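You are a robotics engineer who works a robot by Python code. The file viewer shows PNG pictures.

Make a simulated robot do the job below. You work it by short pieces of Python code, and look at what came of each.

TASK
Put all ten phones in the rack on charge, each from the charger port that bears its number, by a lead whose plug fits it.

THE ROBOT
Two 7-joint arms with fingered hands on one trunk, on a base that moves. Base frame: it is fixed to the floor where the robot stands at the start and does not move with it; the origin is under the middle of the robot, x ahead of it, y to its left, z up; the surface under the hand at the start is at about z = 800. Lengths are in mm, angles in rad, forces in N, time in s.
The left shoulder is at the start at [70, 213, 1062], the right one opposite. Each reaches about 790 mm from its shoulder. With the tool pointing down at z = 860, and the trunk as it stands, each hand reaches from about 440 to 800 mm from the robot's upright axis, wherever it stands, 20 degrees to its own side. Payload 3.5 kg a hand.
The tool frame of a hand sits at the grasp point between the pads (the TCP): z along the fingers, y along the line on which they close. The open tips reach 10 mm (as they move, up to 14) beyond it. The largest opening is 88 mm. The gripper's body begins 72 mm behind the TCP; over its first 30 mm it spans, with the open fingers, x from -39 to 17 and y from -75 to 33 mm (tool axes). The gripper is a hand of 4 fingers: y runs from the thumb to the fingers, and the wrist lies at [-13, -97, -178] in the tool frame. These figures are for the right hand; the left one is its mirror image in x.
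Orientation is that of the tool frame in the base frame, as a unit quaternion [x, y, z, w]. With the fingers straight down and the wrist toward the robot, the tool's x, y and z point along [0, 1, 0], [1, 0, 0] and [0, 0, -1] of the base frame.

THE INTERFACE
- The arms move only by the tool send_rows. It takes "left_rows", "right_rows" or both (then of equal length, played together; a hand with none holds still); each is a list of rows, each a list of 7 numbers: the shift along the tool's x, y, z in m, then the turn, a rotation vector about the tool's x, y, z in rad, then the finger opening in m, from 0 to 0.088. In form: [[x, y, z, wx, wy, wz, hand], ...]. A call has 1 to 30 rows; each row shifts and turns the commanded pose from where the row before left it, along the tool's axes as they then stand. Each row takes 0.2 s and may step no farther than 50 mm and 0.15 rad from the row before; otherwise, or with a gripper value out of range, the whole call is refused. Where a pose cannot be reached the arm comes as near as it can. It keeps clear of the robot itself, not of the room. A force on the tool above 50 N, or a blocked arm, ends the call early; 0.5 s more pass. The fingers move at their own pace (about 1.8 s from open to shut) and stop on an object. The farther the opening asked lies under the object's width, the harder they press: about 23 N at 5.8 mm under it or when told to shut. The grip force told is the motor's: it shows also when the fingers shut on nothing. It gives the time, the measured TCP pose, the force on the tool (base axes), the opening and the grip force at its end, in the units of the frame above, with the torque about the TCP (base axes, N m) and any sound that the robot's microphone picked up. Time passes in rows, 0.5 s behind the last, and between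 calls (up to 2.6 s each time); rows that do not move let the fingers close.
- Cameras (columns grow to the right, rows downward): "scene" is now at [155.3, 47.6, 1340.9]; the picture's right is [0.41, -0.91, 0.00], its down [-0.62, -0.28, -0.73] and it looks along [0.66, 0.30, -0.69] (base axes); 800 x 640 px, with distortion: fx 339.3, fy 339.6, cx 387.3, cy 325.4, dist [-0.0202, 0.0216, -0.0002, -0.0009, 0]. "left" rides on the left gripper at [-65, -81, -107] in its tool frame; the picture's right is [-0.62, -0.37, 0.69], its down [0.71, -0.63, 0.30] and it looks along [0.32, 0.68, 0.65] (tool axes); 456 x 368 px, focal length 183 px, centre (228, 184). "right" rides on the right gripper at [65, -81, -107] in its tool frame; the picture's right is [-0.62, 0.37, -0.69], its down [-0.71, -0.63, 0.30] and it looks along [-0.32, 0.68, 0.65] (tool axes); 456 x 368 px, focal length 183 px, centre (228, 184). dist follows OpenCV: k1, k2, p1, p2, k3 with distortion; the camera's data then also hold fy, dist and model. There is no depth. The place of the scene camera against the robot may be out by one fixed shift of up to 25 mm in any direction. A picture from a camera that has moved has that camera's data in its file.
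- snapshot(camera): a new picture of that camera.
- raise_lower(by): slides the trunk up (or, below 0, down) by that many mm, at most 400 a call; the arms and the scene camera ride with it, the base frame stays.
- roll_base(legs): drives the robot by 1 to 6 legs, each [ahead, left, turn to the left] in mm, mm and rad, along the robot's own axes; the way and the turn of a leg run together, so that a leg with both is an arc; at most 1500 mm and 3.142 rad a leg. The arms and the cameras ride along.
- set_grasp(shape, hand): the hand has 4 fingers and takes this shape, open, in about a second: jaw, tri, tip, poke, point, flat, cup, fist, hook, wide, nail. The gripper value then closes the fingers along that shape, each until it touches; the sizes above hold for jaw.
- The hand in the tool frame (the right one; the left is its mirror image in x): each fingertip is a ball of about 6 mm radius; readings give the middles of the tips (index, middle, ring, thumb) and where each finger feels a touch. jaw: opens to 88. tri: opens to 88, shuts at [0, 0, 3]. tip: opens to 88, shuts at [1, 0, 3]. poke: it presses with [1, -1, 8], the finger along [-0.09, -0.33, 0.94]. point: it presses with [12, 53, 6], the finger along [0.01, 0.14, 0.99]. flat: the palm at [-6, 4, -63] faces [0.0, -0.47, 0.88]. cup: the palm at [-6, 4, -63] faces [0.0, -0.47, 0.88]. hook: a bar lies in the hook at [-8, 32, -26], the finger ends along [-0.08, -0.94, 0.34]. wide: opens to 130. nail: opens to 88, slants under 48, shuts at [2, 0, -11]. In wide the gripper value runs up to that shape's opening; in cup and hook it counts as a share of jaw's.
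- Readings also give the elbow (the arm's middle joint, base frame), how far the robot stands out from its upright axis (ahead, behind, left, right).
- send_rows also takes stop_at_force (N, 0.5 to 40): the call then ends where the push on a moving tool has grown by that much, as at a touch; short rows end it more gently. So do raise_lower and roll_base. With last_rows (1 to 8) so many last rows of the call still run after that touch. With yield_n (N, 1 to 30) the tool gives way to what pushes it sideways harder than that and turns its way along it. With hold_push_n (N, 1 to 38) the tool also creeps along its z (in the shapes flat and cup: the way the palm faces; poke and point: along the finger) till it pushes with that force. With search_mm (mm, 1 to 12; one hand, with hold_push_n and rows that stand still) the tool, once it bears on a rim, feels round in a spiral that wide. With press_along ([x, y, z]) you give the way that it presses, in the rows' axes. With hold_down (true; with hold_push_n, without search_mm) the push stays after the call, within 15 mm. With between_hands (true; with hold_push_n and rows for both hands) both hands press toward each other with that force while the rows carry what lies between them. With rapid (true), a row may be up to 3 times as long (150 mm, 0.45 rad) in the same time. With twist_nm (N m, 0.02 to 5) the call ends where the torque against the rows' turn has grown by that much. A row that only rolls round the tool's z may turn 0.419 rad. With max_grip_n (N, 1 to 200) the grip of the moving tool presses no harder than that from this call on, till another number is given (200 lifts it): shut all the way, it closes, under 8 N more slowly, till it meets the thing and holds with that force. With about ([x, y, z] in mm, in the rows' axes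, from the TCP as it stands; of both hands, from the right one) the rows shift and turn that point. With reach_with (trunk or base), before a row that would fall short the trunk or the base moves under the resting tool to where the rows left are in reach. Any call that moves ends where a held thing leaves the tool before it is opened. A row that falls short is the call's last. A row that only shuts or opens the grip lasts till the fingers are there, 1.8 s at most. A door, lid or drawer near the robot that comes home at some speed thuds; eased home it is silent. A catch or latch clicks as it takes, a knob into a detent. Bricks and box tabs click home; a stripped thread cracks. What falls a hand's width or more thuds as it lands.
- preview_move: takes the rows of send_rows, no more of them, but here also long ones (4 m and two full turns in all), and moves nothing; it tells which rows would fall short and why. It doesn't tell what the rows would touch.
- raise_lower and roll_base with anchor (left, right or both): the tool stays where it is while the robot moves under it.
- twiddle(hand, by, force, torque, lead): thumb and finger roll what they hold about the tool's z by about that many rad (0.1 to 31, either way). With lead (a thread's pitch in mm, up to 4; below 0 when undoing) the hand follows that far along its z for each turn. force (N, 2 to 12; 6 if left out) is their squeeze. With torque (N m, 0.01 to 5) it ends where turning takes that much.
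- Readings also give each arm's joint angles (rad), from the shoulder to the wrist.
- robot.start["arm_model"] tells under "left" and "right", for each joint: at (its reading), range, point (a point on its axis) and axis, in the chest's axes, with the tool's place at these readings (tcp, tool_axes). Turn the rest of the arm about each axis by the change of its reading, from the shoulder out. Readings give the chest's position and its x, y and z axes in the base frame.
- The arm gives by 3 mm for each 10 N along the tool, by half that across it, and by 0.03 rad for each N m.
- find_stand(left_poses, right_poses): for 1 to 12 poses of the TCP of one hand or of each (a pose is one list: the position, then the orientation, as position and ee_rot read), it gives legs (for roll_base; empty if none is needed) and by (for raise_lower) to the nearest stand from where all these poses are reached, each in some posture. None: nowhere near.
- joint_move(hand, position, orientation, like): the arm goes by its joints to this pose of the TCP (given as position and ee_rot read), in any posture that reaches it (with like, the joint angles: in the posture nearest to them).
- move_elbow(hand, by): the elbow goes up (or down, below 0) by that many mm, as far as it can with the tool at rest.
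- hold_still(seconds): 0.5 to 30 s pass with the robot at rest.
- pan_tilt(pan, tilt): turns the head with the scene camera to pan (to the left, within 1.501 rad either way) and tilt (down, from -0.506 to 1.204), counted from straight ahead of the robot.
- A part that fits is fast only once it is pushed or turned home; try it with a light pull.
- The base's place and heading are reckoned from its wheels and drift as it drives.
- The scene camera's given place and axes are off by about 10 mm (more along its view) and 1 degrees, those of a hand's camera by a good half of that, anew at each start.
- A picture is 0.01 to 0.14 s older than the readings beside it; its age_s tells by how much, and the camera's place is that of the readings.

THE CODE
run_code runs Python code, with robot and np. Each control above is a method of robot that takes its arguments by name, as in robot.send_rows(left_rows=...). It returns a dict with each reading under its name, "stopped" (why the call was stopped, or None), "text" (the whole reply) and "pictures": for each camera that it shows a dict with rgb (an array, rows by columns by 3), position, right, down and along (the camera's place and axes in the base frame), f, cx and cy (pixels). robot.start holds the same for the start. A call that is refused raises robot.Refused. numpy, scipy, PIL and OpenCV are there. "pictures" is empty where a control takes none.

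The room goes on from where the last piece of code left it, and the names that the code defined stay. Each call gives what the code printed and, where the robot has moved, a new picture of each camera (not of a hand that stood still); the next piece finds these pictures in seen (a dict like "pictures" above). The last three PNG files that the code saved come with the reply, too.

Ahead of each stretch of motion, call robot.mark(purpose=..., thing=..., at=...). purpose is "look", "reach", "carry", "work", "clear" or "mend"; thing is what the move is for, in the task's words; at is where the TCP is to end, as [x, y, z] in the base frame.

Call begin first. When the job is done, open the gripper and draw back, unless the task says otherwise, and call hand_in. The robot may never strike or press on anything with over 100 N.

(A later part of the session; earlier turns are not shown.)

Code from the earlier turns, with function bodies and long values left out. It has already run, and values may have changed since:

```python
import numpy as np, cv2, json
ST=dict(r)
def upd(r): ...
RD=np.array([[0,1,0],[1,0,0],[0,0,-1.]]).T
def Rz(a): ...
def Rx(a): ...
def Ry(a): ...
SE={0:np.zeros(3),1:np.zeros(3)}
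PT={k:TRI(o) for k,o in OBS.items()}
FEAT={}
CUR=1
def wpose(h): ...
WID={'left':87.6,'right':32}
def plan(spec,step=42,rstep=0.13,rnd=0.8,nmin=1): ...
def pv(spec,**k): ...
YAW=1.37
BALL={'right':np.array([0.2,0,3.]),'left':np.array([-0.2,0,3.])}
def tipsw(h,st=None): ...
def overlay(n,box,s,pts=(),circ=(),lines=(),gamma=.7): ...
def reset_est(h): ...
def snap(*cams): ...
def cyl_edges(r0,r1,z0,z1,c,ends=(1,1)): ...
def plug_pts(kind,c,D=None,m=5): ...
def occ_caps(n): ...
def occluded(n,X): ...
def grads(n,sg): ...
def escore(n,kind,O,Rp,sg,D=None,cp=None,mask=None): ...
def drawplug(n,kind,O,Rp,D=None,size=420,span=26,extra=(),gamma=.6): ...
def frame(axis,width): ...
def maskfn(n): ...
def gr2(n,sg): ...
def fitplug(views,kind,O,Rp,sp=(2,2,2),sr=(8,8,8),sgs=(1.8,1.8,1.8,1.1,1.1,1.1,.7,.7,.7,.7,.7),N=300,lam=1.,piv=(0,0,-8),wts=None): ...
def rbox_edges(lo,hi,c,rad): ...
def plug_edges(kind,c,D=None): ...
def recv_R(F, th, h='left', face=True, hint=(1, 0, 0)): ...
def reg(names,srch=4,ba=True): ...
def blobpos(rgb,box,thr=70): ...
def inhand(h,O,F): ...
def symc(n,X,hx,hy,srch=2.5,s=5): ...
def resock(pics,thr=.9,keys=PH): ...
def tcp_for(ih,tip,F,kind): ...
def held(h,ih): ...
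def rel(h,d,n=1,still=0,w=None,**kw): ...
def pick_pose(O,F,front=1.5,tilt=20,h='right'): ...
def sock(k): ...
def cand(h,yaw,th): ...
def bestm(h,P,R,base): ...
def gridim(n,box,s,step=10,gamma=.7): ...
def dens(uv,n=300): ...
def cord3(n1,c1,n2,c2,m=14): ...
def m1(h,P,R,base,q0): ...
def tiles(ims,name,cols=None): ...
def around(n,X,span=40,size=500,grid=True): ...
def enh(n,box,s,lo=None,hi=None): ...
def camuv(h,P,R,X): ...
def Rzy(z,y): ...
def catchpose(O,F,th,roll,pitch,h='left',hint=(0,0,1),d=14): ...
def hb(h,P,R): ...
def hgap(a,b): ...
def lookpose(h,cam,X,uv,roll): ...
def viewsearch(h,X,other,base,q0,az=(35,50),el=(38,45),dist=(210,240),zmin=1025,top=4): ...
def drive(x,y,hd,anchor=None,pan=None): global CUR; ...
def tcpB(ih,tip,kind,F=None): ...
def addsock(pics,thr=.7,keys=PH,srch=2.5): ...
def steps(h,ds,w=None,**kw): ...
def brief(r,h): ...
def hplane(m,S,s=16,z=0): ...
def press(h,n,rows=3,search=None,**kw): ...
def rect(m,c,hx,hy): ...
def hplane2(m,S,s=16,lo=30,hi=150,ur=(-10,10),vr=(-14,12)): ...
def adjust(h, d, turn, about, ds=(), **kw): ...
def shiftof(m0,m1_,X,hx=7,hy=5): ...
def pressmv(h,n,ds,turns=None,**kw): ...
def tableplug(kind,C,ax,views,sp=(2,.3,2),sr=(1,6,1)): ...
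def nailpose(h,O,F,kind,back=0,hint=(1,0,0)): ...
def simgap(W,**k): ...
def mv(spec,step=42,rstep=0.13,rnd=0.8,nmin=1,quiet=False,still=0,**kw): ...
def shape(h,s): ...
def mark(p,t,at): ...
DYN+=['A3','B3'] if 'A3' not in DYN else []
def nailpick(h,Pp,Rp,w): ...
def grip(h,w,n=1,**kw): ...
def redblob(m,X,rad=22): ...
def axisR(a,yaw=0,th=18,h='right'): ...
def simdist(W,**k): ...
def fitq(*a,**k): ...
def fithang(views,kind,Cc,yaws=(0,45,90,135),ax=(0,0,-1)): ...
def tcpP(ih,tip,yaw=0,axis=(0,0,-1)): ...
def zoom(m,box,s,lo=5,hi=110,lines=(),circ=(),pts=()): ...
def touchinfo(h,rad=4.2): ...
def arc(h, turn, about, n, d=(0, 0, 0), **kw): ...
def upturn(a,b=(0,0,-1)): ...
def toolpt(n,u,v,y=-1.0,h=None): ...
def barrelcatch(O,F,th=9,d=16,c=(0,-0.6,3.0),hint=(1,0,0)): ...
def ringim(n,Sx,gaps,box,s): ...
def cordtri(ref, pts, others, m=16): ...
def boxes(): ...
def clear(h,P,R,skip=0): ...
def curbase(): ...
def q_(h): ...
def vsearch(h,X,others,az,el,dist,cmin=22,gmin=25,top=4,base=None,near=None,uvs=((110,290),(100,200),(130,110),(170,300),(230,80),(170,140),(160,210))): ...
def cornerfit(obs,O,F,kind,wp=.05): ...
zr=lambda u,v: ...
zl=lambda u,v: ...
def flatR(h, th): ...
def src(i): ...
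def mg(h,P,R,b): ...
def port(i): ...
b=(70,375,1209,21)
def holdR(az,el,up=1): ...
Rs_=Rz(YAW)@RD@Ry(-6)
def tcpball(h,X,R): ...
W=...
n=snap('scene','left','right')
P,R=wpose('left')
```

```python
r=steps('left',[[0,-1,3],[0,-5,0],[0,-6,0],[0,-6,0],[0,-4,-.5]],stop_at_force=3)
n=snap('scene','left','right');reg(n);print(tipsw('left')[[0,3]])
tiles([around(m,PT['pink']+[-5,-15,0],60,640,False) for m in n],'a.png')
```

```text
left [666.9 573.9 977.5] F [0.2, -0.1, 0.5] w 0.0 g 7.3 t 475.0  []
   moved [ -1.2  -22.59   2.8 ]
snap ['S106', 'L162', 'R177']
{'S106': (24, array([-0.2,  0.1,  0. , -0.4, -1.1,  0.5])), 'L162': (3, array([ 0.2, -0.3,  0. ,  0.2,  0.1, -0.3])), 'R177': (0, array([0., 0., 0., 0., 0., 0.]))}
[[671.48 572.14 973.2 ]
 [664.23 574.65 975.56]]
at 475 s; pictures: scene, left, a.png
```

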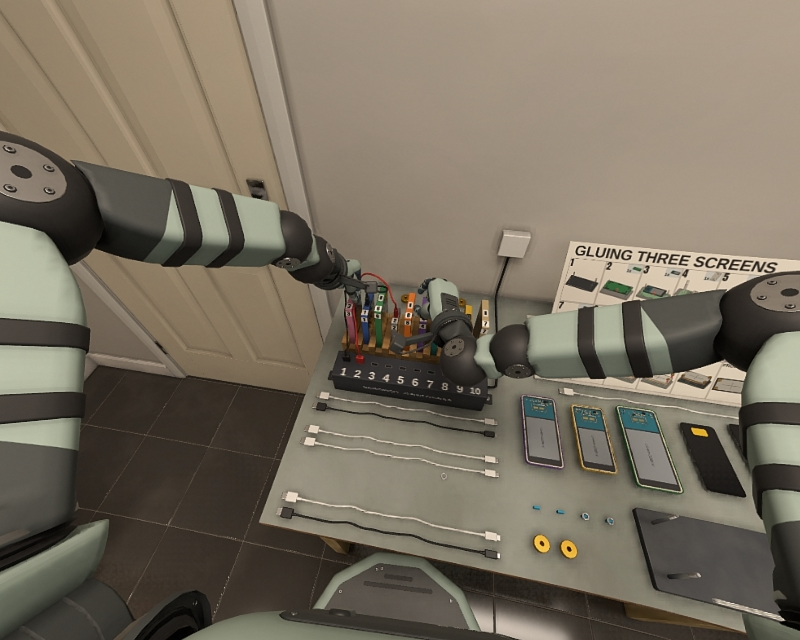

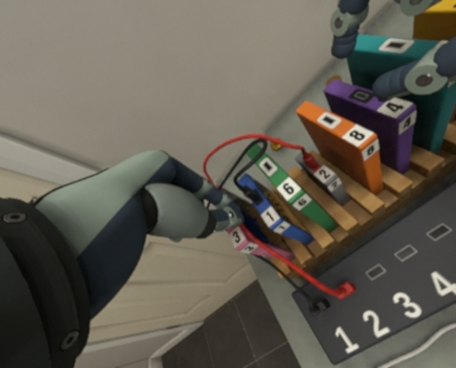

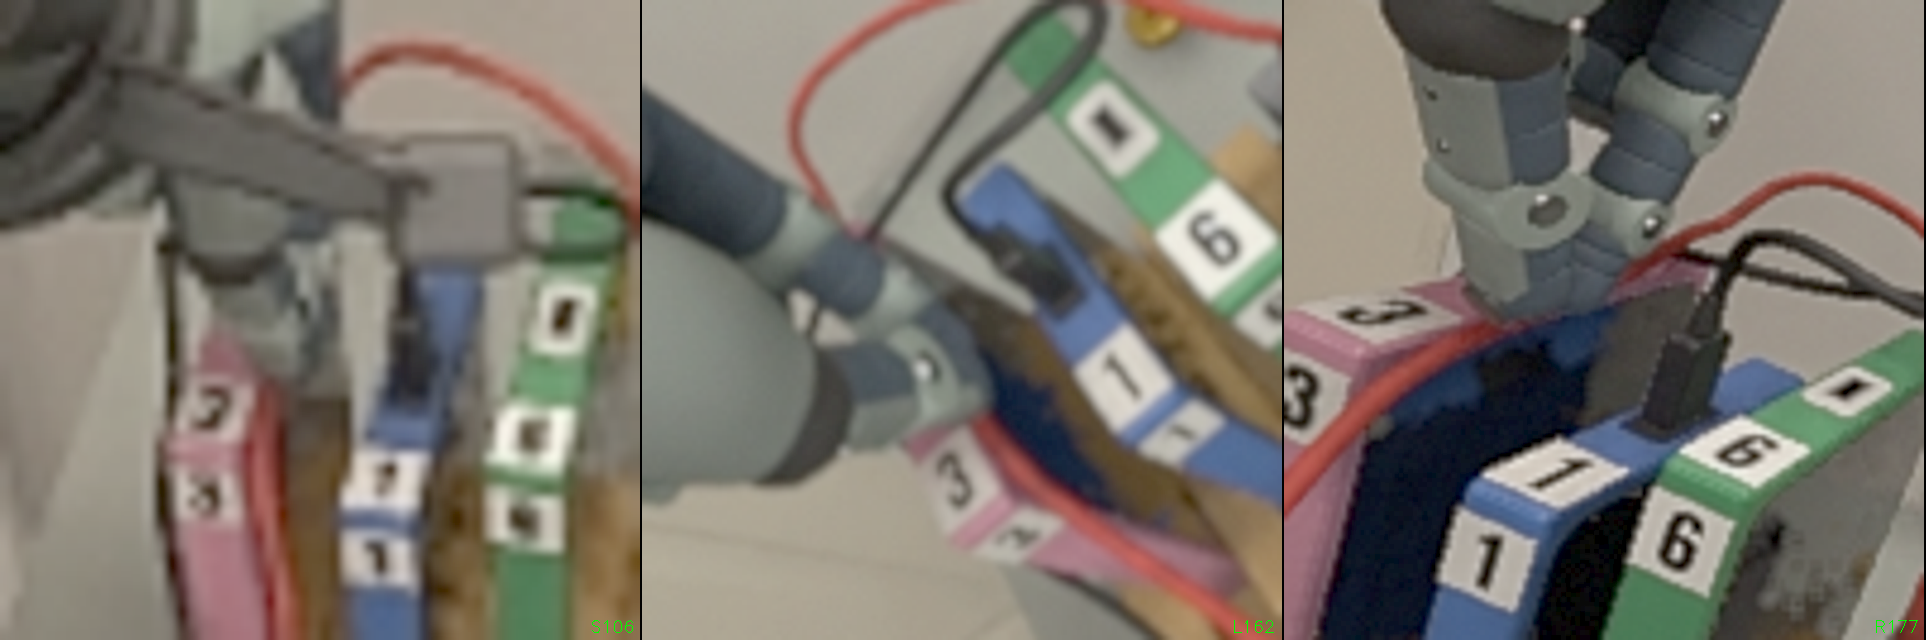

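```python
P,R=wpose('left')
mark('clear','red cord off the socket of phone 3',P+[-30,0,50])
r=mv({'left':[(P+[-2,-2,14],R,4,12),(P+[-35,5,50],R,20)]},step=30)
n=snap('scene','left','right');reg(n)
tiles([around(m,PT['pink']+[-5,-15,0],60,640,False) for m in n],'a.png')
```

```text
left [ 632.1  578.6 1027.3] F [0.6, -0.3, -0.2] w 13.7 g 0.0 t 476.1  []
   err [ 1.  -0.8 -0. ] [ 0.  -0.1  0.1] q [2.3, 0.4, 0.6, 1.8, 0.6, 0.1, -0.3]
snap ['S107', 'L163', 'R178']
{'S107': (24, array([-0.2,  0. , -0.1, -0.4, -1.1,  0.5])), 'L163': (4, array([ 0.4, -0.5,  0. ,  0.3,  0.3, -0.8])), 'R178': (0, array([0., 0., 0., 0., 0., 0.]))}
at 476 s; pictures: scene, left, a.png
```

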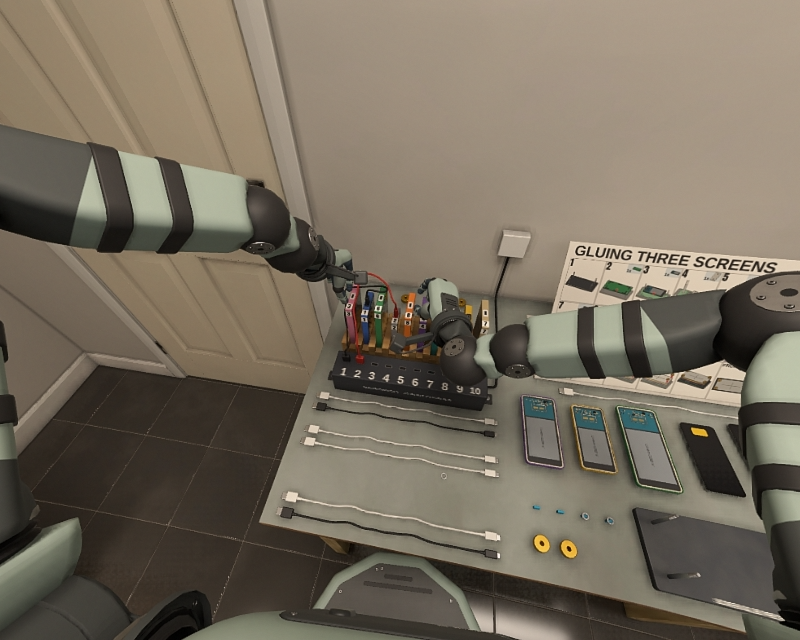

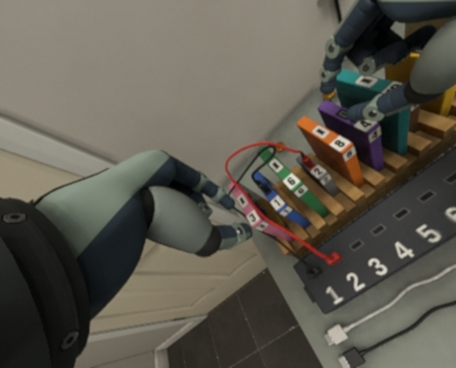

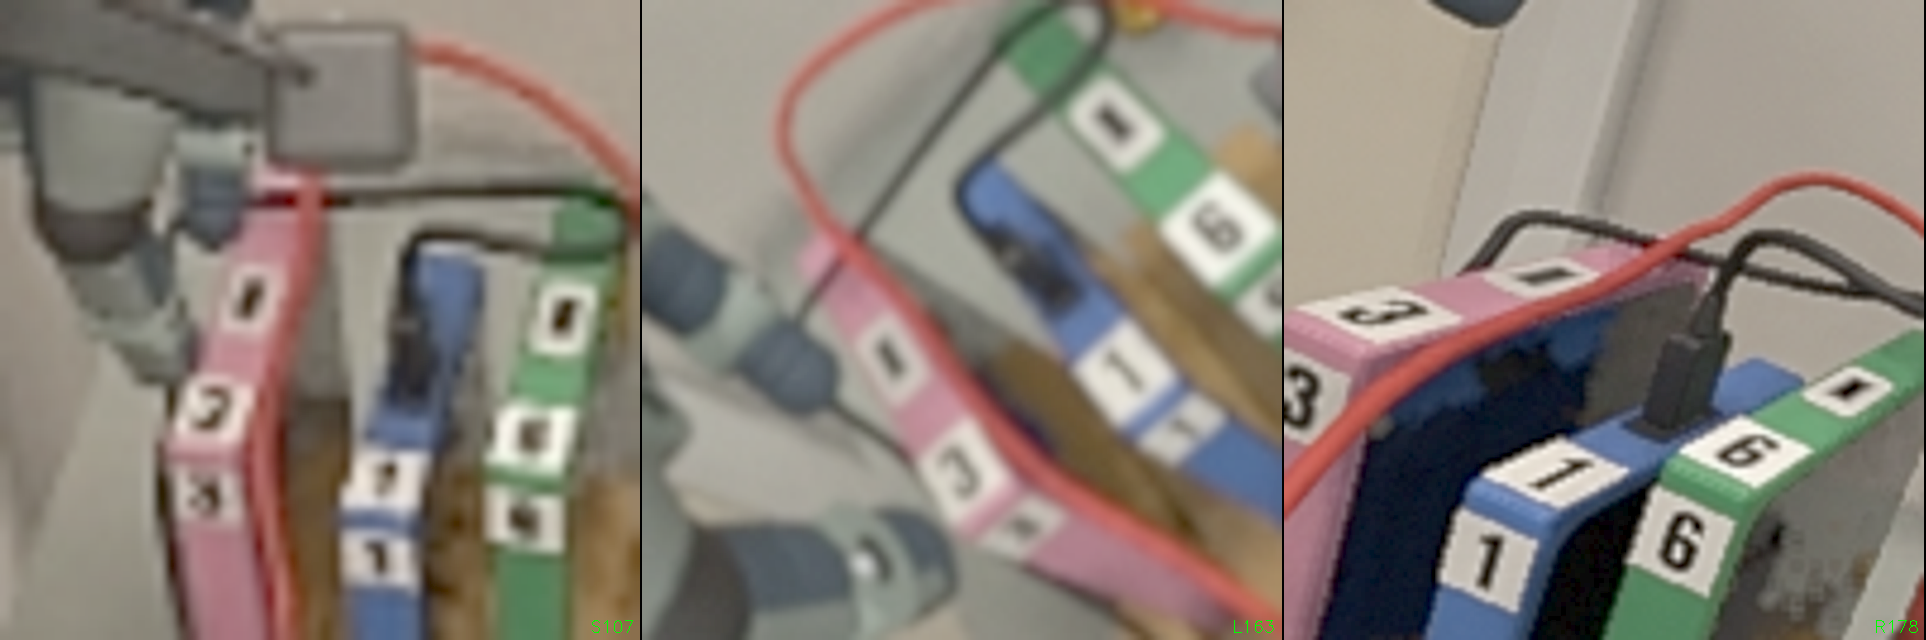

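```python
def pre(P,R,b1):
    b0=curbase();Q=Rz(b0[3]-b1[2]);return np.r_[b0[:2],0]+Q@(np.array(P,float)-[b1[0],b1[1],0]),Q@R
B1=(66,372,21)
Pl,Rl=pre([335,605,885],RD,B1);Pr,Rr=pre([560,330,1000],Rz(30)@Rx(15)@RD,B1);P,R=wpose('right');P2,R2=wpose('left')
W={'left':[(np.array([530,570,1000.]),R2,40),(Pl,Rl,60)],'right':[(P+[-35,-25,30],R,24),(Pr,Rr,28)]}
simgap(W);pv(W);print(Pl,Pr,m1('left',Pl,Rl,curbase(),q_('left')),m1('right',Pr,Rr,curbase(),q_('right')))
print(DYN,list(FEAT.keys()))
```

```text
gaps [40, 41, 69, 109, 155, 204, 254, 282]
8 rows: ['left hand would fall short: row 8 (row 8: joint 4 at its end (1 is at the shoulder); short by 12.0 mm and 0.017 rad; the last pose is in reach with the trunk moved by 50.0 mm; with reach_with the robot looks for a place from which the rows are in reach)']
[401.01 543.89 885.  ] [ 546.61  219.77 1000.  ] 0.0 0.27
['A6', 'B6', 'A3', 'B3'] ['d1', 'd2', 'd3', 'd4', 'd5', 'd6', 'd7', 'd8', 'd9', 'd10', 'p1', 'p2', 'p3', 'p4', 'p5', 'p9', 'p10', 'A1', 'B1', 'A2', 'B2', 'A3', 'B3', 'A4', 'B4', 'A5', 'B5', 'A6', 'B6', 'A7', 'B7', 'A8', 'B8', 'nut1', 'nut2', 'pcb1', 'pcb2', 'pcb3', 'tab']
at 476 s; pictures: scene
```

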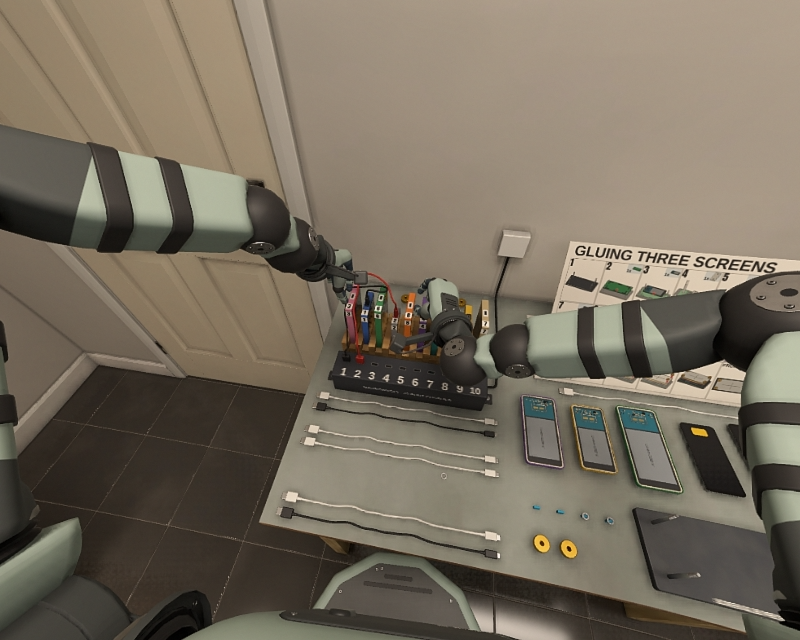

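```python
def mg(h,P,R,b):
    s=bestm(h,np.array(P,float),R,b);return float(round(s[0]['margin'],2)) if s else -1
for b in [(66,372,1209,21),(66,372,1259,21),(20,372,1209,21),(25,360,1250,21),(20,360,1209,24)]:
    print(b,'R phones',[mg('right',PT[k]+[0,0,17],flatR('right',10),b) for k in('pink','green','purple')],
          'L ports',[mg('left',port(i)+[0,0,17],Rz(YAW)@RD@Ry(-10),b) for i in(3,4,6)],
          'L pick',[mg('left',[x,620,z],RD,b) for x,z in((303,799),(303,850),(328,880))],
          'L hold',mg('left',[450,500,1200],Rz(-40)@Rx(30)@RD,b),'R catch',[mg('right',[430,470,870],Rz(y)@RD@Ry(10),b) for y in(20,50,80)],
          'R hold',mg('right',[540,435,1165],Rz(60)@Rx(-15)@RD,b),'L catch',[mg('left',[490,480,890],Rz(y)@RD@Ry(-10),b) for y in(-60,-20,20)])
```

```text
(66, 372, 1209, 21) R phones [-1, 0.54, 0.75] L ports [0.61, 0.54, 0.39] L pick [0.17, 0.01, 0.0] L hold 0.37 R catch [0.26, 0.28, 0.43] R hold 0.42 L catch [0.68, 0.64, 0.36]
(66, 372, 1259, 21) R phones [-1, 0.48, 0.74] L ports [0.6, 0.53, 0.39] L pick [0.35, 0.17, 0.13] L hold 0.28 R catch [0.39, 0.4, 0.54] R hold 0.35 L catch [0.64, 0.73, 0.42]
(20, 372, 1209, 21) R phones [-1, -1, -1] L ports [0.5, 0.43, 0.28] L pick [0.27, 0.13, 0.14] L hold 0.47 R catch [0.36, 0.41, 0.58] R hold 0.49 L catch [0.57, 0.67, 0.39]
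(25, 360, 1250, 21) R phones [-1, -1, -1] L ports [0.52, 0.45, 0.31] L pick [0.4, 0.24, 0.23] L hold 0.45 R catch [0.48, 0.51, 0.67] R hold 0.53 L catch [0.57, 0.7, 0.47]
(20, 360, 1209, 24) R phones [-1, -1, 0.38] L ports [0.44, 0.38, 0.23] L pick [0.31, 0.17, 0.19] L hold 0.49 R catch [0.35, 0.39, 0.56] R hold 0.47 L catch [0.51, 0.64, 0.39]
at 476 s; pictures: none, as the robot has not moved
```

```python
for b in [(75,395,1209,25),(90,375,1209,25),(105,360,1209,25),(105,360,1240,22),(120,350,1230,24),(90,375,1230,28)]:
    print(b,round(np.hypot(320-b[0],595-b[1])),'R phones',[mg('right',PT[k]+[0,0,z],flatR('right',th),b) for k,z,th in(('pink',17,10),('pink',40,12),('green',17,10),('purple',17,10))],
          'L ports',[mg('left',port(i)+[0,0,17],Rz(YAW)@RD@Ry(-10),b) for i in(3,4,6)],
          'L pick',[mg('left',[x,620,z],RD,b) for x,z in((429,799),(429,880),(328,799))],
          'L hold',mg('left',[470,520,1200],Rz(-30)@Rx(30)@RD,b),'R catch',[mg('right',[450,480,870],Rz(y)@RD@Ry(10),b) for y in(20,50,80)],
          'R hold',mg('right',[540,455,1165],Rz(60)@Rx(-15)@RD,b),'L catch',[mg('left',[490,500,890],Rz(y)@RD@Ry(-10),b) for y in(-60,-20,20)])
print([l for l in robot.start['text'].split('\n') if 'stands out' in l])
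```

```text
(75, 395, 1209, 25) 316 R phones [0.59, 0.58, 0.76, 0.95] L ports [0.49, 0.42, 0.27] L pick [0.53, 0.35, 0.23] L hold 0.37 R catch [0.19, 0.23, 0.38] R hold 0.33 L catch [0.61, 0.67, 0.32]
(90, 375, 1209, 25) 318 R phones [0.56, 0.55, 0.75, 0.93] L ports [0.56, 0.49, 0.35] L pick [0.48, 0.3, 0.2] L hold 0.36 R catch [0.22, 0.24, 0.37] R hold 0.32 L catch [0.67, 0.6, 0.37]
(105, 360, 1209, 25) 319 R phones [0.55, 0.54, 0.75, 0.94] L ports [0.62, 0.55, 0.41] L pick [0.44, 0.25, 0.18] L hold 0.35 R catch [0.24, 0.24, 0.36] R hold 0.32 L catch [0.73, 0.53, 0.4]
(105, 360, 1240, 22) 319 R phones [0.43, 0.42, 0.64, 0.84] L ports [0.68, 0.62, 0.47] L pick [0.5, 0.28, 0.27] L hold 0.25 R catch [0.33, 0.35, 0.47] R hold 0.31 L catch [0.76, 0.54, 0.45]
(120, 350, 1230, 24) 316 R phones [0.51, 0.51, 0.71, 0.91] L ports [0.69, 0.62, 0.48] L pick [0.45, 0.24, 0.23] L hold 0.23 R catch [0.29, 0.3, 0.41] R hold 0.28 L catch [0.76, 0.49, 0.44]
(90, 375, 1230, 28) 318 R phones [0.66, 0.65, 0.82, 1.0] L ports [0.5, 0.43, 0.29] L pick [0.58, 0.38, 0.3] L hold 0.41 R catch [0.24, 0.24, 0.38] R hold 0.24 L catch [0.6, 0.68, 0.37]
['stands out: [564.0, 265.0, 472.0, 270.0]']
at 476 s; pictures: none, as the robot has not moved
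```

```python
B1=(88,372,25)
Pl,Rl=pre([432,590,890],RD,B1);Pr,Rr=pre([565,335,1000],Rz(32)@Rx(15)@RD,B1);P,R=wpose('right');P2,R2=wpose('left')
W={'left':[(np.array([550,540,1000.]),R2,40),(Pl,Rl,60)],'right':[(P+[-35,-35,30],R,24),(Pr,Rr,28)]}
simgap(W);print(Pl,Pr,m1('left',Pl,Rl,curbase(),q_('left')),m1('right',Pr,Rr,curbase(),q_('right')))
def okp(W,**k):
    rows=plan(W,**k);r=robot.preview_move(**{a:b[:30] for a,b in rows.items()});ok='fall short' not in r['text'] or 'every row' in r['text']
    if not ok: print([l for l in r['text'].split('\n') if 'fingertips' not in l])
    return ok
if okp(W):
    mark('reach','white lead for phone 3',[429,620,800])
    r=mv(W);r=drive(*B1);shape('left','nail')
    n=snap('scene','left','right');reg(n,srch=14);reg(n);print(SE[CUR],wpose('left'))
    tiles([overlay('L67',(150,120,330,300),4),overlay('L66',(150,120,330,300),4)],'a.png')
```

```text
gaps [41, 35, 45, 67, 95, 128, 162, 197, 216]
[476.99 482.45 890.  ] [ 519.24  197.97 1000.  ] 0.29 0.17
left [478.1 481.9 889.5] F [0.1, 0.7, 0.0] w 58.9 g 0.0 t 479.3  []
   err [ 1.6 -0.7 -0.7] [-0.1  0.1  0.3] q [2.0, 0.2, 0.6, 2.2, 0.5, 0.7, -0.3]
right [520.9 194.7 999. ] F [0.1, 0.6, -0.3] w 26.4 g 0.1 t 479.3  []
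   err [ 1.7 -3.2 -1. ] [-0.2  0.1  0.2] q [2.3, 1.3, 0.8, 2.3, 0.8, 0.2, -0.7]
left [429.2, 597.2, 890.3] [0.699, 0.715, 0.0, 0.0] F [0.1, -0.8, -0.4] T [0.02, -0.01, 0.0] w 58.9 g 0.1 q [2.032, 0.187, 0.637, 2.241, 0.485, 0.707, -0.267] elb [285.9, 746.7, 1320.3]
right [567.2, 342.9, 999.2] [0.471, 0.872, 0.061, -0.115] F [-0.6, -0.8, 0.9] T [0.0, -0.02, 0.02] w 26.4 g 0.1 q [2.283, 1.337, 0.845, 2.342, 0.831, 0.234, -0.71] elb [436.3, -9.5, 1253.2]
t 481.0 stopped None []
stand 4 [ 88.3  372.6    0.45]
snap ['S108', 'L164', 'R179']
{'S108': (18, array([-0.6, -0.1, -0.1, -0. , -3.5,  0.6])), 'L164': (10, array([ 0.4, -0.3,  0.2,  0.5,  0.5,  1. ])), 'R179': (15, array([ 0.2,  0.3,  0.3,  0.2, -0. , -0.7]))}
{'S108': (19, array([-0.6, -0. , -0. , -0. , -3.5,  0.3])), 'L164': (10, array([ 0.4, -0.3,  0.2,  0.5,  0.5,  0.9])), 'R179': (17, array([ 0.2,  0.2,  0.1, -0.2,  0. , -0.8]))}
[  0.45   1.46 -15.31] (array([432.41, 593.13, 890.24]), array([[-0.01,  1.  , -0.  ],
       [ 1.  ,  0.01, -0.  ],
       [-0.  , -0.  , -1.  ]]))
at 483 s; pictures: scene, right, left, a.png
```

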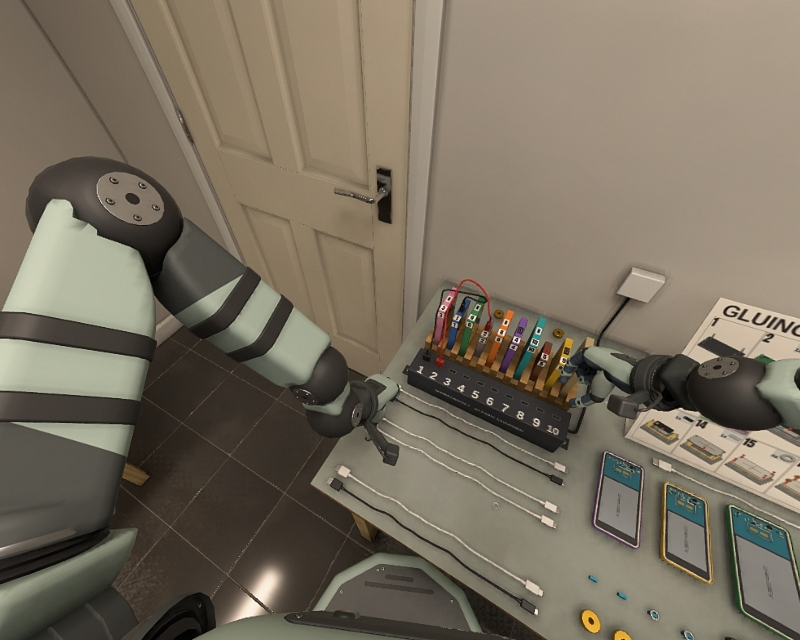

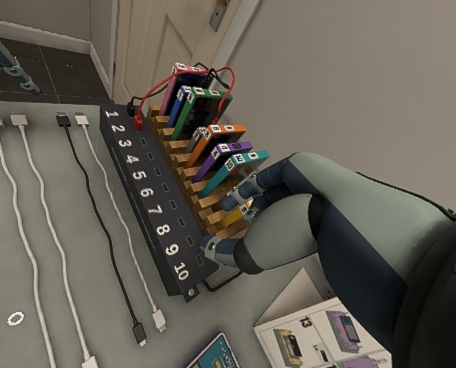

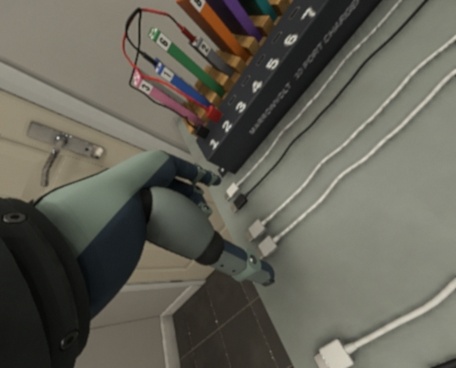

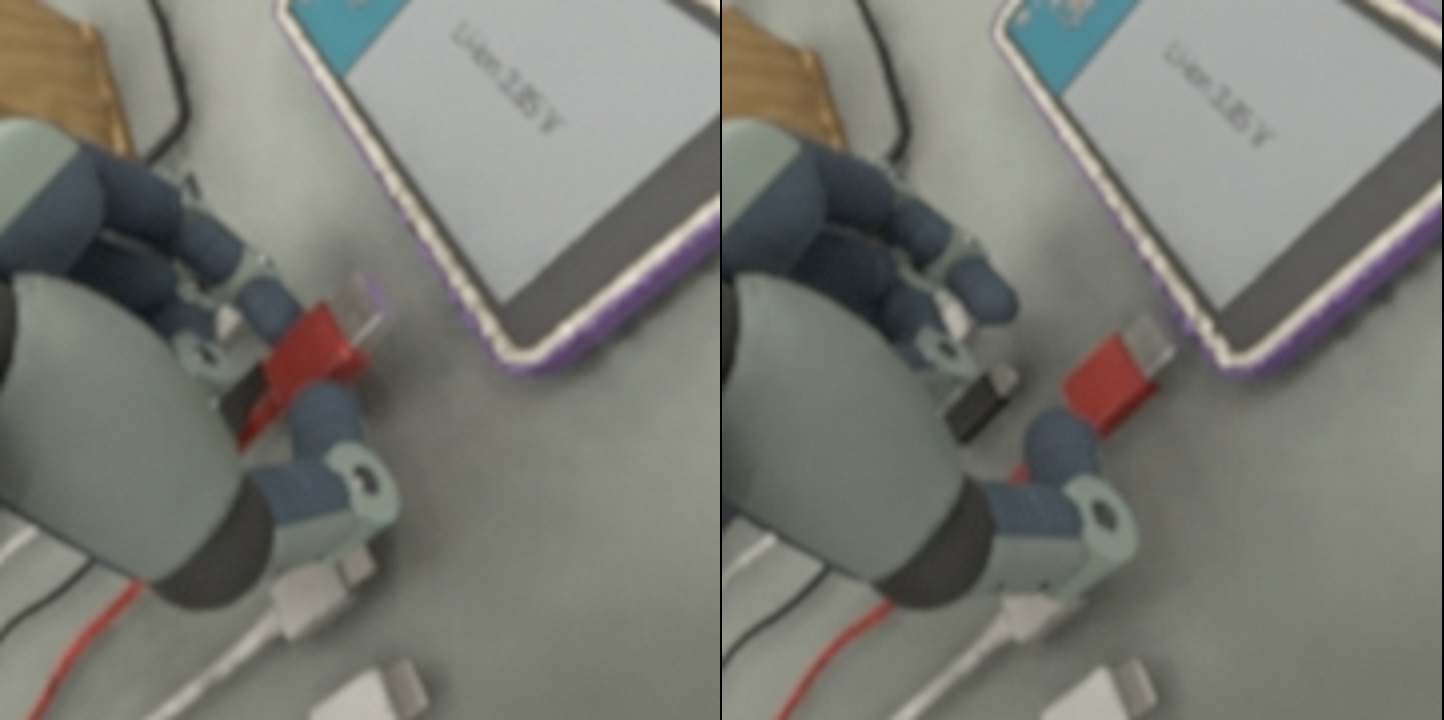

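```python
O,F=tableplug('A',[429,620],[0,1,0],['L164'])
Pp,Rp=nailpose('left',O,F,'A')
r=mv({'left':[(Pp+[-7,0,22],Rp,28)]},step=22,still=2)
n=snap('left')
O,F=tableplug('A',O-F[:,2]*9.9,F[:,2],n);O4,F4=tableplug('A',[455,621],[0,1,0],n);print(tipsw('left')[[0,3]])
tiles([drawplug(n[0],'A',O,F,size=450,span=36),drawplug(n[0],'A',O4,F4,size=450,span=36)],'a.png')
```

```text
fit A score 64.8 shift [ 0.71 -0.01  1.2 ] turn [ 0.03 -1.59 -0.16]
A centre [429.71 621.2  803.91] axis [-0.03  1.    0.  ]
left [423.7 622.6 821.4] F [0.5, -0.1, 0.0] w 30.0 g 0.0 t 486.5  ['left_mean force: [0.3, 0.07, 0.03]']
   err [ 2.1  0.3 -0.3] [ 0.2  0.3 -0.1] q [1.8, 0.2, 0.5, 2.1, 0.2, 0.8, -0.5]
snap ['L165']
fit A score 55.8 shift [-1.37 -0.    1.42] turn [ 0.04 -0.66 -0.13]
A centre [428.3  622.58 803.9 ] axis [-0.04  1.    0.  ]
fit A score 45.7 shift [-1.31  0.    1.9 ] turn [-0.06 -1.3  -0.06]
A centre [453.68 622.9  803.9 ] axis [-0.02  1.   -0.  ]
[[443.72 621.85 830.49]
 [401.05 620.79 833.61]]
at 486 s; pictures: scene, left, a.png
```

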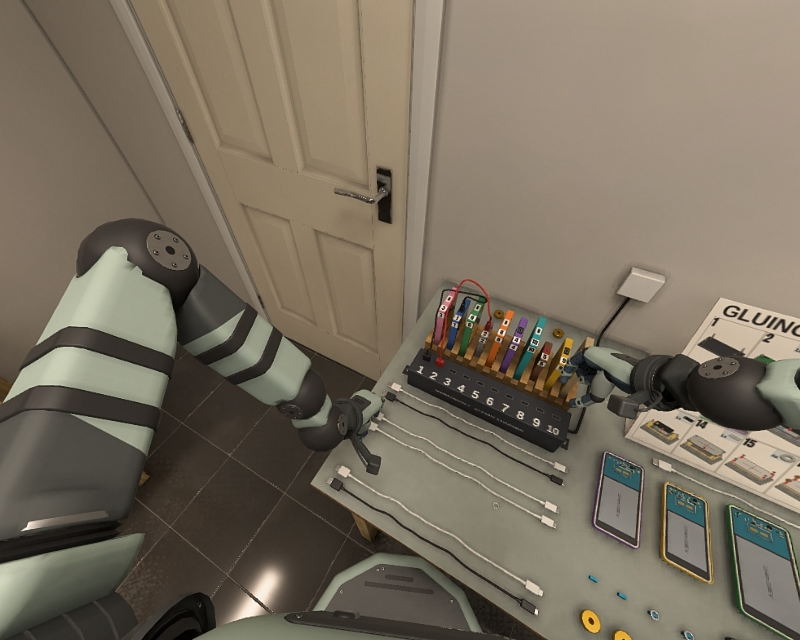

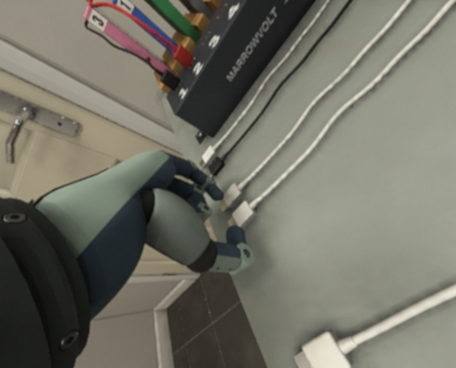

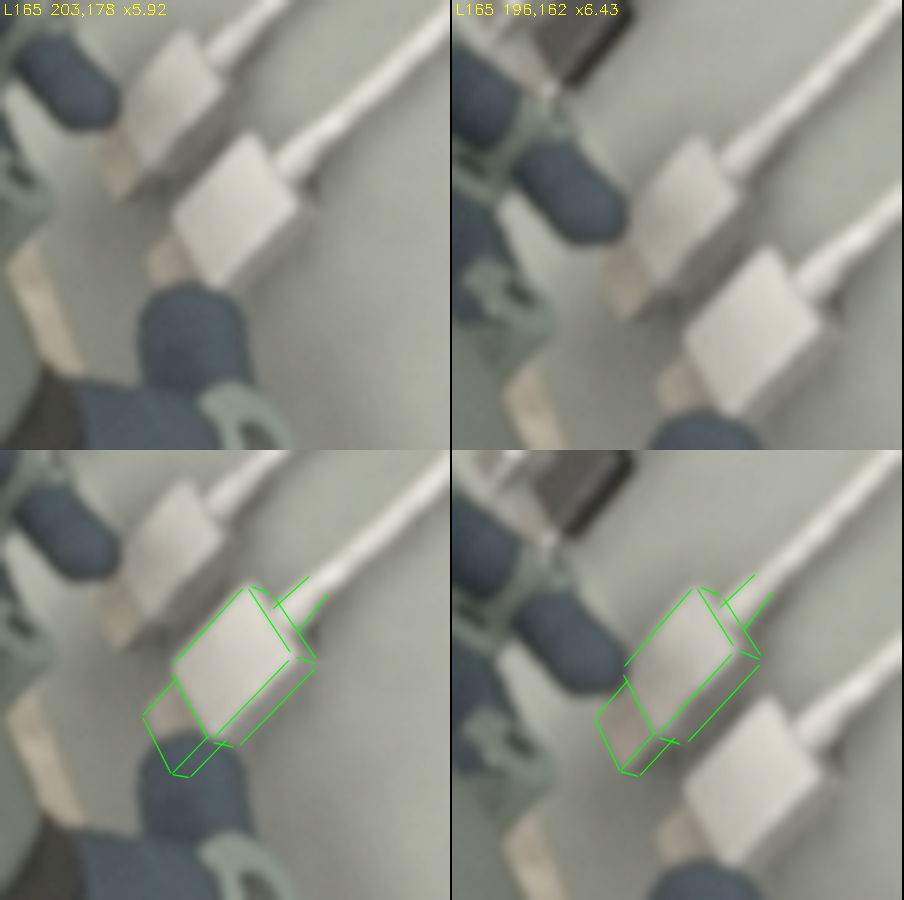

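```python
def wedgepick(h,Pp,Rp,side,w0,off,w1):
    # side: +1 neighbour on the index side, -1 on the thumb side
    e=Rp[:,1]*side
    mv({h:[(Pp-off*e+[0,0,8],Rp,w0),(Pp-off*e+[0,0,2],Rp,w0,4),(Pp+1.5*e+[0,0,.2],Rp,w0,4),(Pp+[0,0,-1],Rp,w1,1.5)]},step=12,rnd=.2)
    z=[0,0,0,0,0,0]
    r=upd(robot.send_rows(**{h+'_rows':[z+[w1/1000]]*5},hold_push_n=3));reset_est(h);brief(r,h);print(tipsw(h)[[0,3]]);return r
def shutlift(h):
    z=[0,0,0,0,0,0]
    r=upd(robot.send_rows(**{h+'_rows':[z+[0]]*5},hold_push_n=3,max_grip_n=5));WID[h]=0;reset_est(h);brief(r,h)
    r=steps(h,[[0,0,8]]*3);print(ST[h+'_fingertips']);return r
Pp,Rp=nailpose('left',O,F,'A');DYN+=['A5','B5','A4','B4']
r=wedgepick('left',Pp,Rp,1,28,7,21)
n=snap('left');tiles([around(n[0],Pp+[5,0,5],40,500,False)],'a.png')
```

```text
left [428.1 624.1 799.2] F [-3.6, 0.0, 4.7] w 20.6 g 0.1 t 489.1  ['left_touch: [[-1.8, 22.7, -8.3], -, -, -]']
   err [-0.6  0.7  2.1] [-0.1 -0.6  0.2] q [1.8, 0.2, 0.5, 2.1, 0.2, 0.8, -0.6]
left [428.5 624.9 799.8] F [-0.7, -0.3, 0.5] w 23.2 g 0.1 t 490.5  ['left_mean force: [-2.36, -0.14, 3.55]', 'left_touch: [[-1.3, 27.0, -6.8], -, -, -]']
[[447.88 624.93 809.84]
 [410.55 622.14 810.68]]
snap ['L166']
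at 491 s; pictures: scene, left, a.png
```

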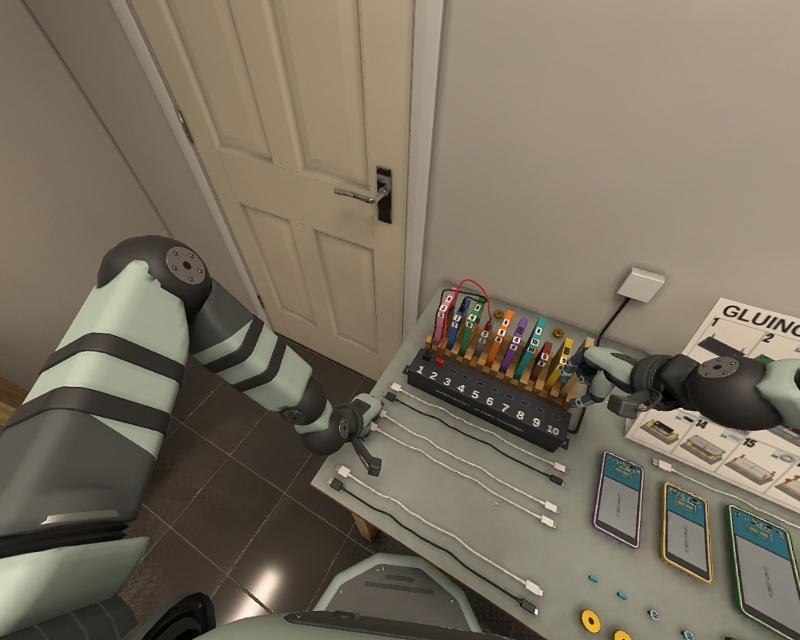

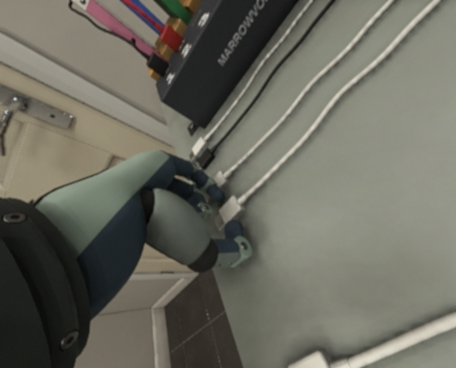

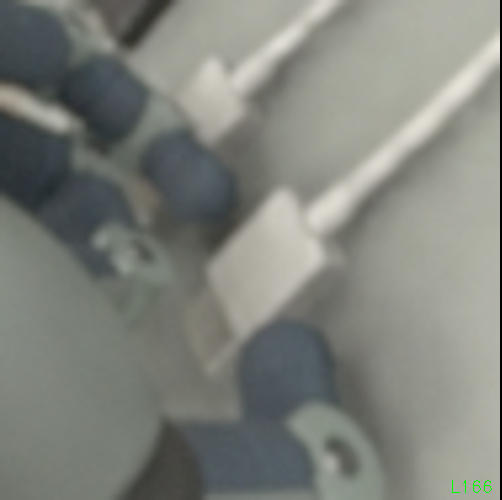

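```python
P,R=wpose('left')
def wrows(R,L): return [[*map(float,R.T@np.array(d,float)/1000),0,0,0,w/1000] for d,w in L]
r=upd(robot.send_rows(left_rows=wrows(R,[([2,-.7,0],21),([1.8,-.7,0],21),([0,0,0],21),([-3.6,0,0],17.5)]+[([0,0,0],17.5)]*6),hold_push_n=3));reset_est('left');brief(r,'left');print(tipsw('left')[[0,3]]);WID['left']=17.5
n=snap('left');tiles([around(n[0],Pp+[5,0,5],40,500,False)],'a.png')
```

```text
left [428.2 623.  799.8] F [-1.1, -0.7, 3.4] w 18.5 g 0.0 t 492.8  ['left_mean force: [-0.2, -0.08, 2.52]', 'left_touch: [[-1.0, 28.4, -8.8], -, -, -]']
[[442.62 621.64 809.89]
 [412.54 620.06 812.12]]
snap ['L167']
at 493 s; pictures: scene, left, a.png
```

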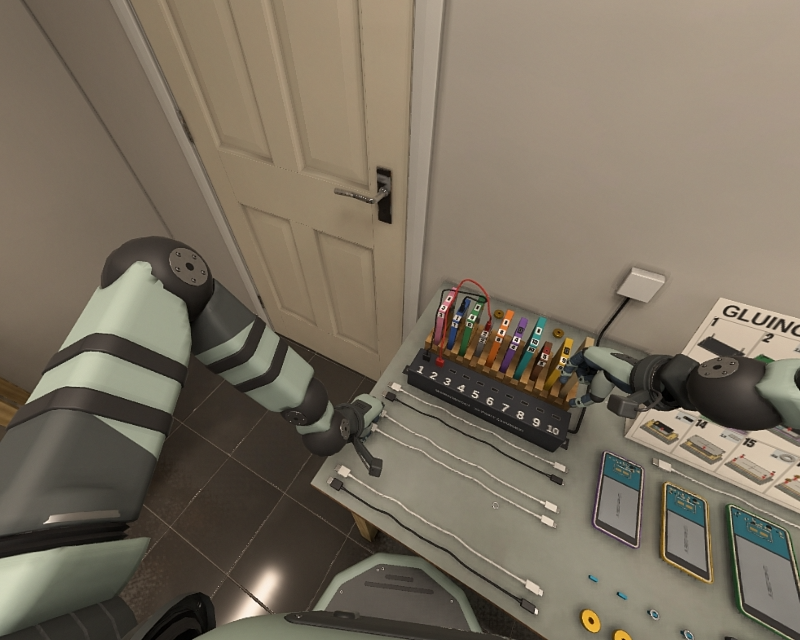

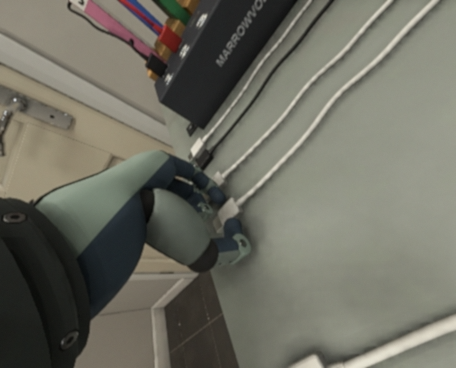

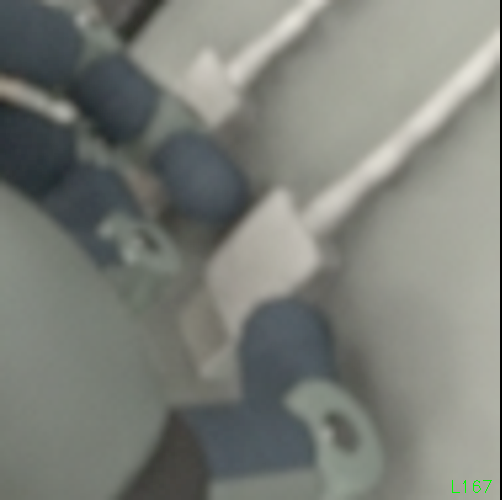

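```python
P,R=wpose('left')
r=upd(robot.send_rows(left_rows=wrows(R,[([0,0,0],26),([1.5,0,0],34),([2,0,0],38),([2,0,0],38),([0,0,0],38)]),hold_push_n=2.5));reset_est('left');brief(r,'left');print(tipsw('left')[[0,3]]);WID['left']=38
n=snap('left');tiles([around(n[0],Pp+[5,0,5],45,500,False)],'a.png')
O4,F4=tableplug('A',[470,623],[0,1,0],n,sp=(4,.3,3))
```

```text
left [433.4 623.6 797.9] F [-0.9, 0.8, 4.2] w 38.4 g 0.1 t 494.2  ['left_touch: [[-0.9, 35.4, -9.6], -, -, -]']
[[457.02 624.09 808.8 ]
 [407.31 620.9  809.49]]
snap ['L168']
fit A score 27.5 shift [ 3.69 -0.04 -0.65] turn [ 0.15  0.73 -0.1 ]
A centre [473.69 622.35 803.94] axis [0.01 1.   0.  ]
at 494 s; pictures: scene, left, a.png
```

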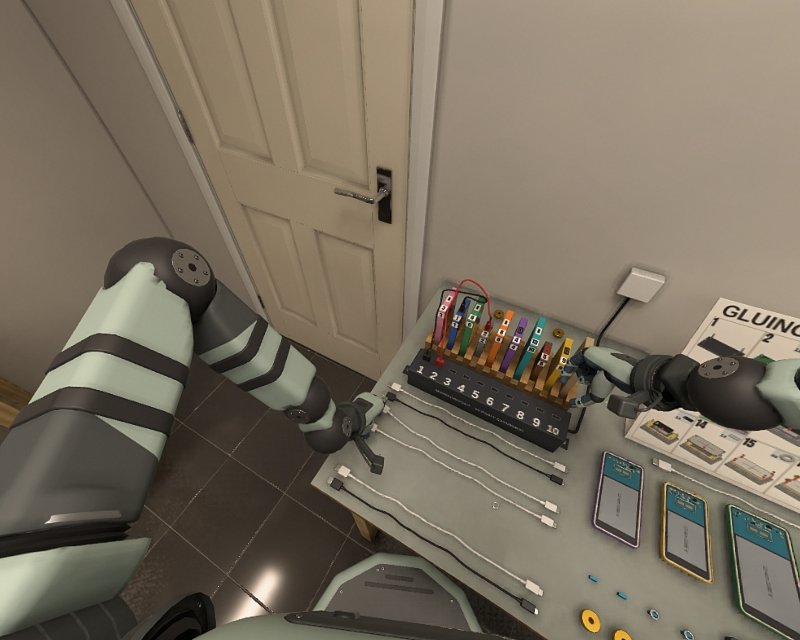

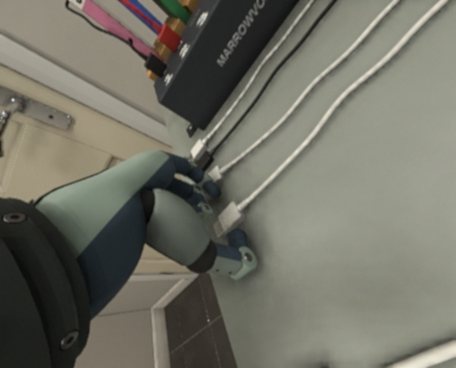

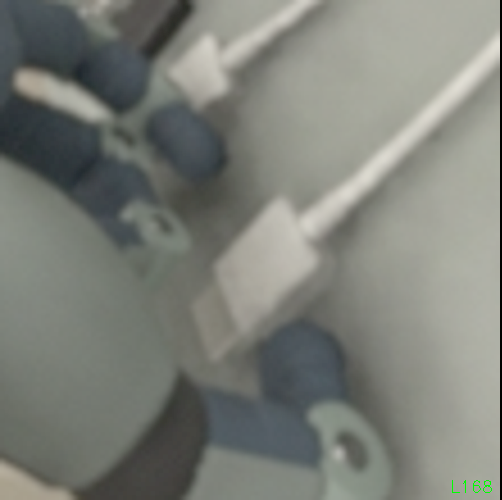

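```python
O,F=tableplug('A',O-F[:,2]*9.9,F[:,2],['L168']);Pp,Rp=nailpose('left',O,F,'A');P,R=wpose('left');d=Pp-P
r=upd(robot.send_rows(left_rows=wrows(R,[([0,0,5.5],38),([d[0]/2,d[1]/2,0],30),([d[0]/2,d[1]/2,0],23),([0,0,-2],23),([0,0,-2],23)])));reset_est('left')
r=upd(robot.send_rows(left_rows=[[0,0,0,0,0,0,.023]]*5,hold_push_n=3));reset_est('left');brief(r,'left');print(tipsw('left')[[0,3]])
if tipsw('left')[[0,3],2].min()<808.2:
    r=shutlift('left')
n=snap('left');tiles([around(n[0],Pp+[0,0,20],45,500,False)],'a.png')
```

```text
fit A score 33.9 shift [-0.64  0.01 -0.45] turn [ 0.02 -0.13 -0.01]
A centre [427.69 622.11 803.89] axis [-0.04  1.    0.  ]
left [427.6 624.4 795.1] F [-0.5, 0.3, 2.9] w 23.3 g 0.1 t 496.8  ['left_mean force: [0.38, 0.33, 0.73]', 'left_touch: [[-5.2, 13.5, -5.1], -, -, [-1.9, -18.0, -5.3]]']
[[444.54 622.77 805.92]
 [408.96 621.2  806.97]]
left [426.6 624.6 795. ] F [0.4, -0.7, 2.4] w 13.3 g 4.5 t 498.3  ['left_mean force: [1.0, 0.32, 3.32]', 'left_touch: [[-3.4, 8.5, -8.0], -, -, [-2.2, -8.8, -10.7]]']
left [427.3 625.3 818.7] F [0.0, 0.2, -0.3] w 12.0 g 4.9 t 499.3  ['left_touch: [[-1.2, 6.6, -9.5], -, -, [-2.3, -8.5, -10.8]]']
   moved [ 0.71  0.69 23.7 ]
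[[-3.0, 11.2, -9.3], [6.8, -2.4, -48.0], [20.9, -5.3, -53.3], [-1.5, -13.1, -12.8]]
snap ['L169']
at 499 s; pictures: scene, left, a.png
```

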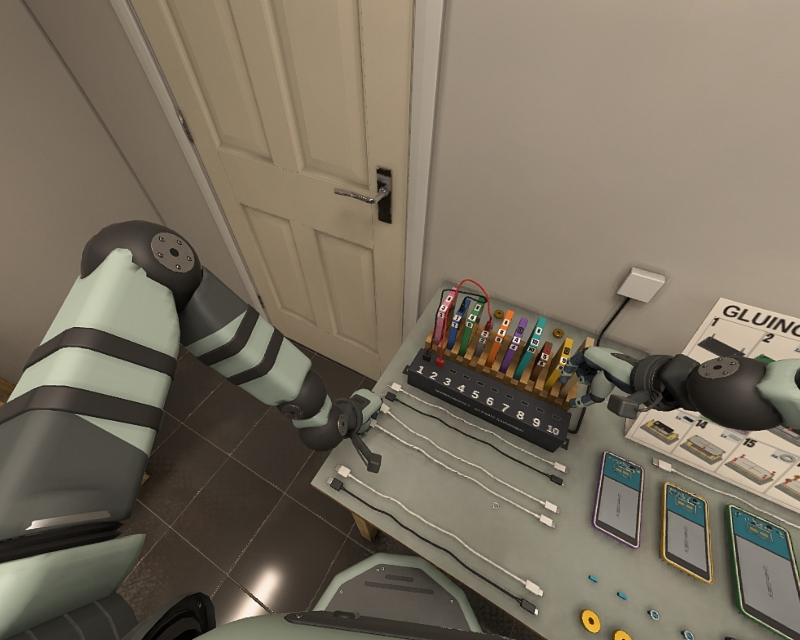

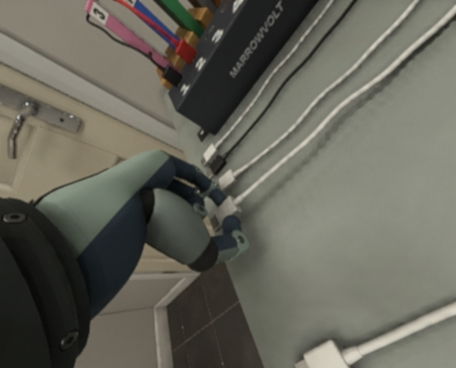

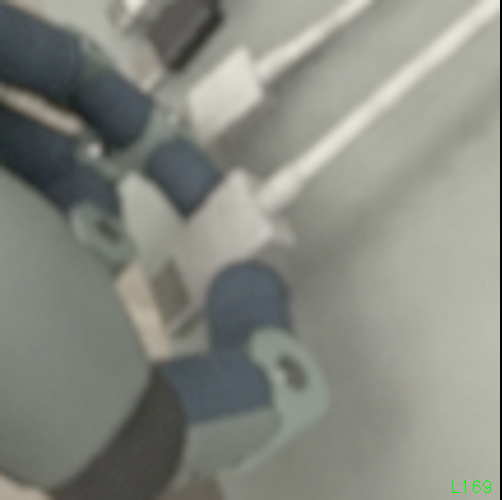

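```python
Rh=Rz(-30)@Rx(32)@RD
W={'left':[(np.array([438,595,895.]),Rz(-6)@Rx(10)@RD,0),(np.array([452,510,1020.]),Rz(-22)@Rx(24)@RD,0),(np.array([465,490,1120.]),Rh,0,30),(np.array([470,505,1205.]),Rh,0,22)]}
if okp(W,step=36):
    mark('carry','white lead for phone 3',W['left'][-1][0]);r=mv(W,step=36,still=3)
    n=snap('scene','left','right');reg(n)
    tiles([around(m,np.array([455,470,900.]),120,640) for m in n],'a.png')
```

```text
left [ 471.9  500.7 1204.7] F [1.0, 0.0, -0.5] w 11.9 g 5.1 t 503.0  ['left_mean force: [-0.67, 0.16, 0.17]', 'left_touch: [[-1.8, 8.0, -10.8], -, -, [-1.7, -7.7, -11.1]]']
   err [ 2.  -4.3 -0.3] [ 0.6 -0.   0.1] q [2.7, 0.1, 1.3, 2.1, 1.0, -0.1, -0.6]
snap ['S109', 'L170', 'R180']
{'S109': (16, array([-0.5, -0. ,  0.1,  0.2, -3. ,  0.6])), 'L170': (13, array([-0. ,  0.1, -0.4, -0.3,  0.9, -0.5])), 'R180': (16, array([ 0.4,  0.3,  0.1, -0.5,  0.2, -0.6]))}
at 504 s; pictures: scene, left, a.png
```

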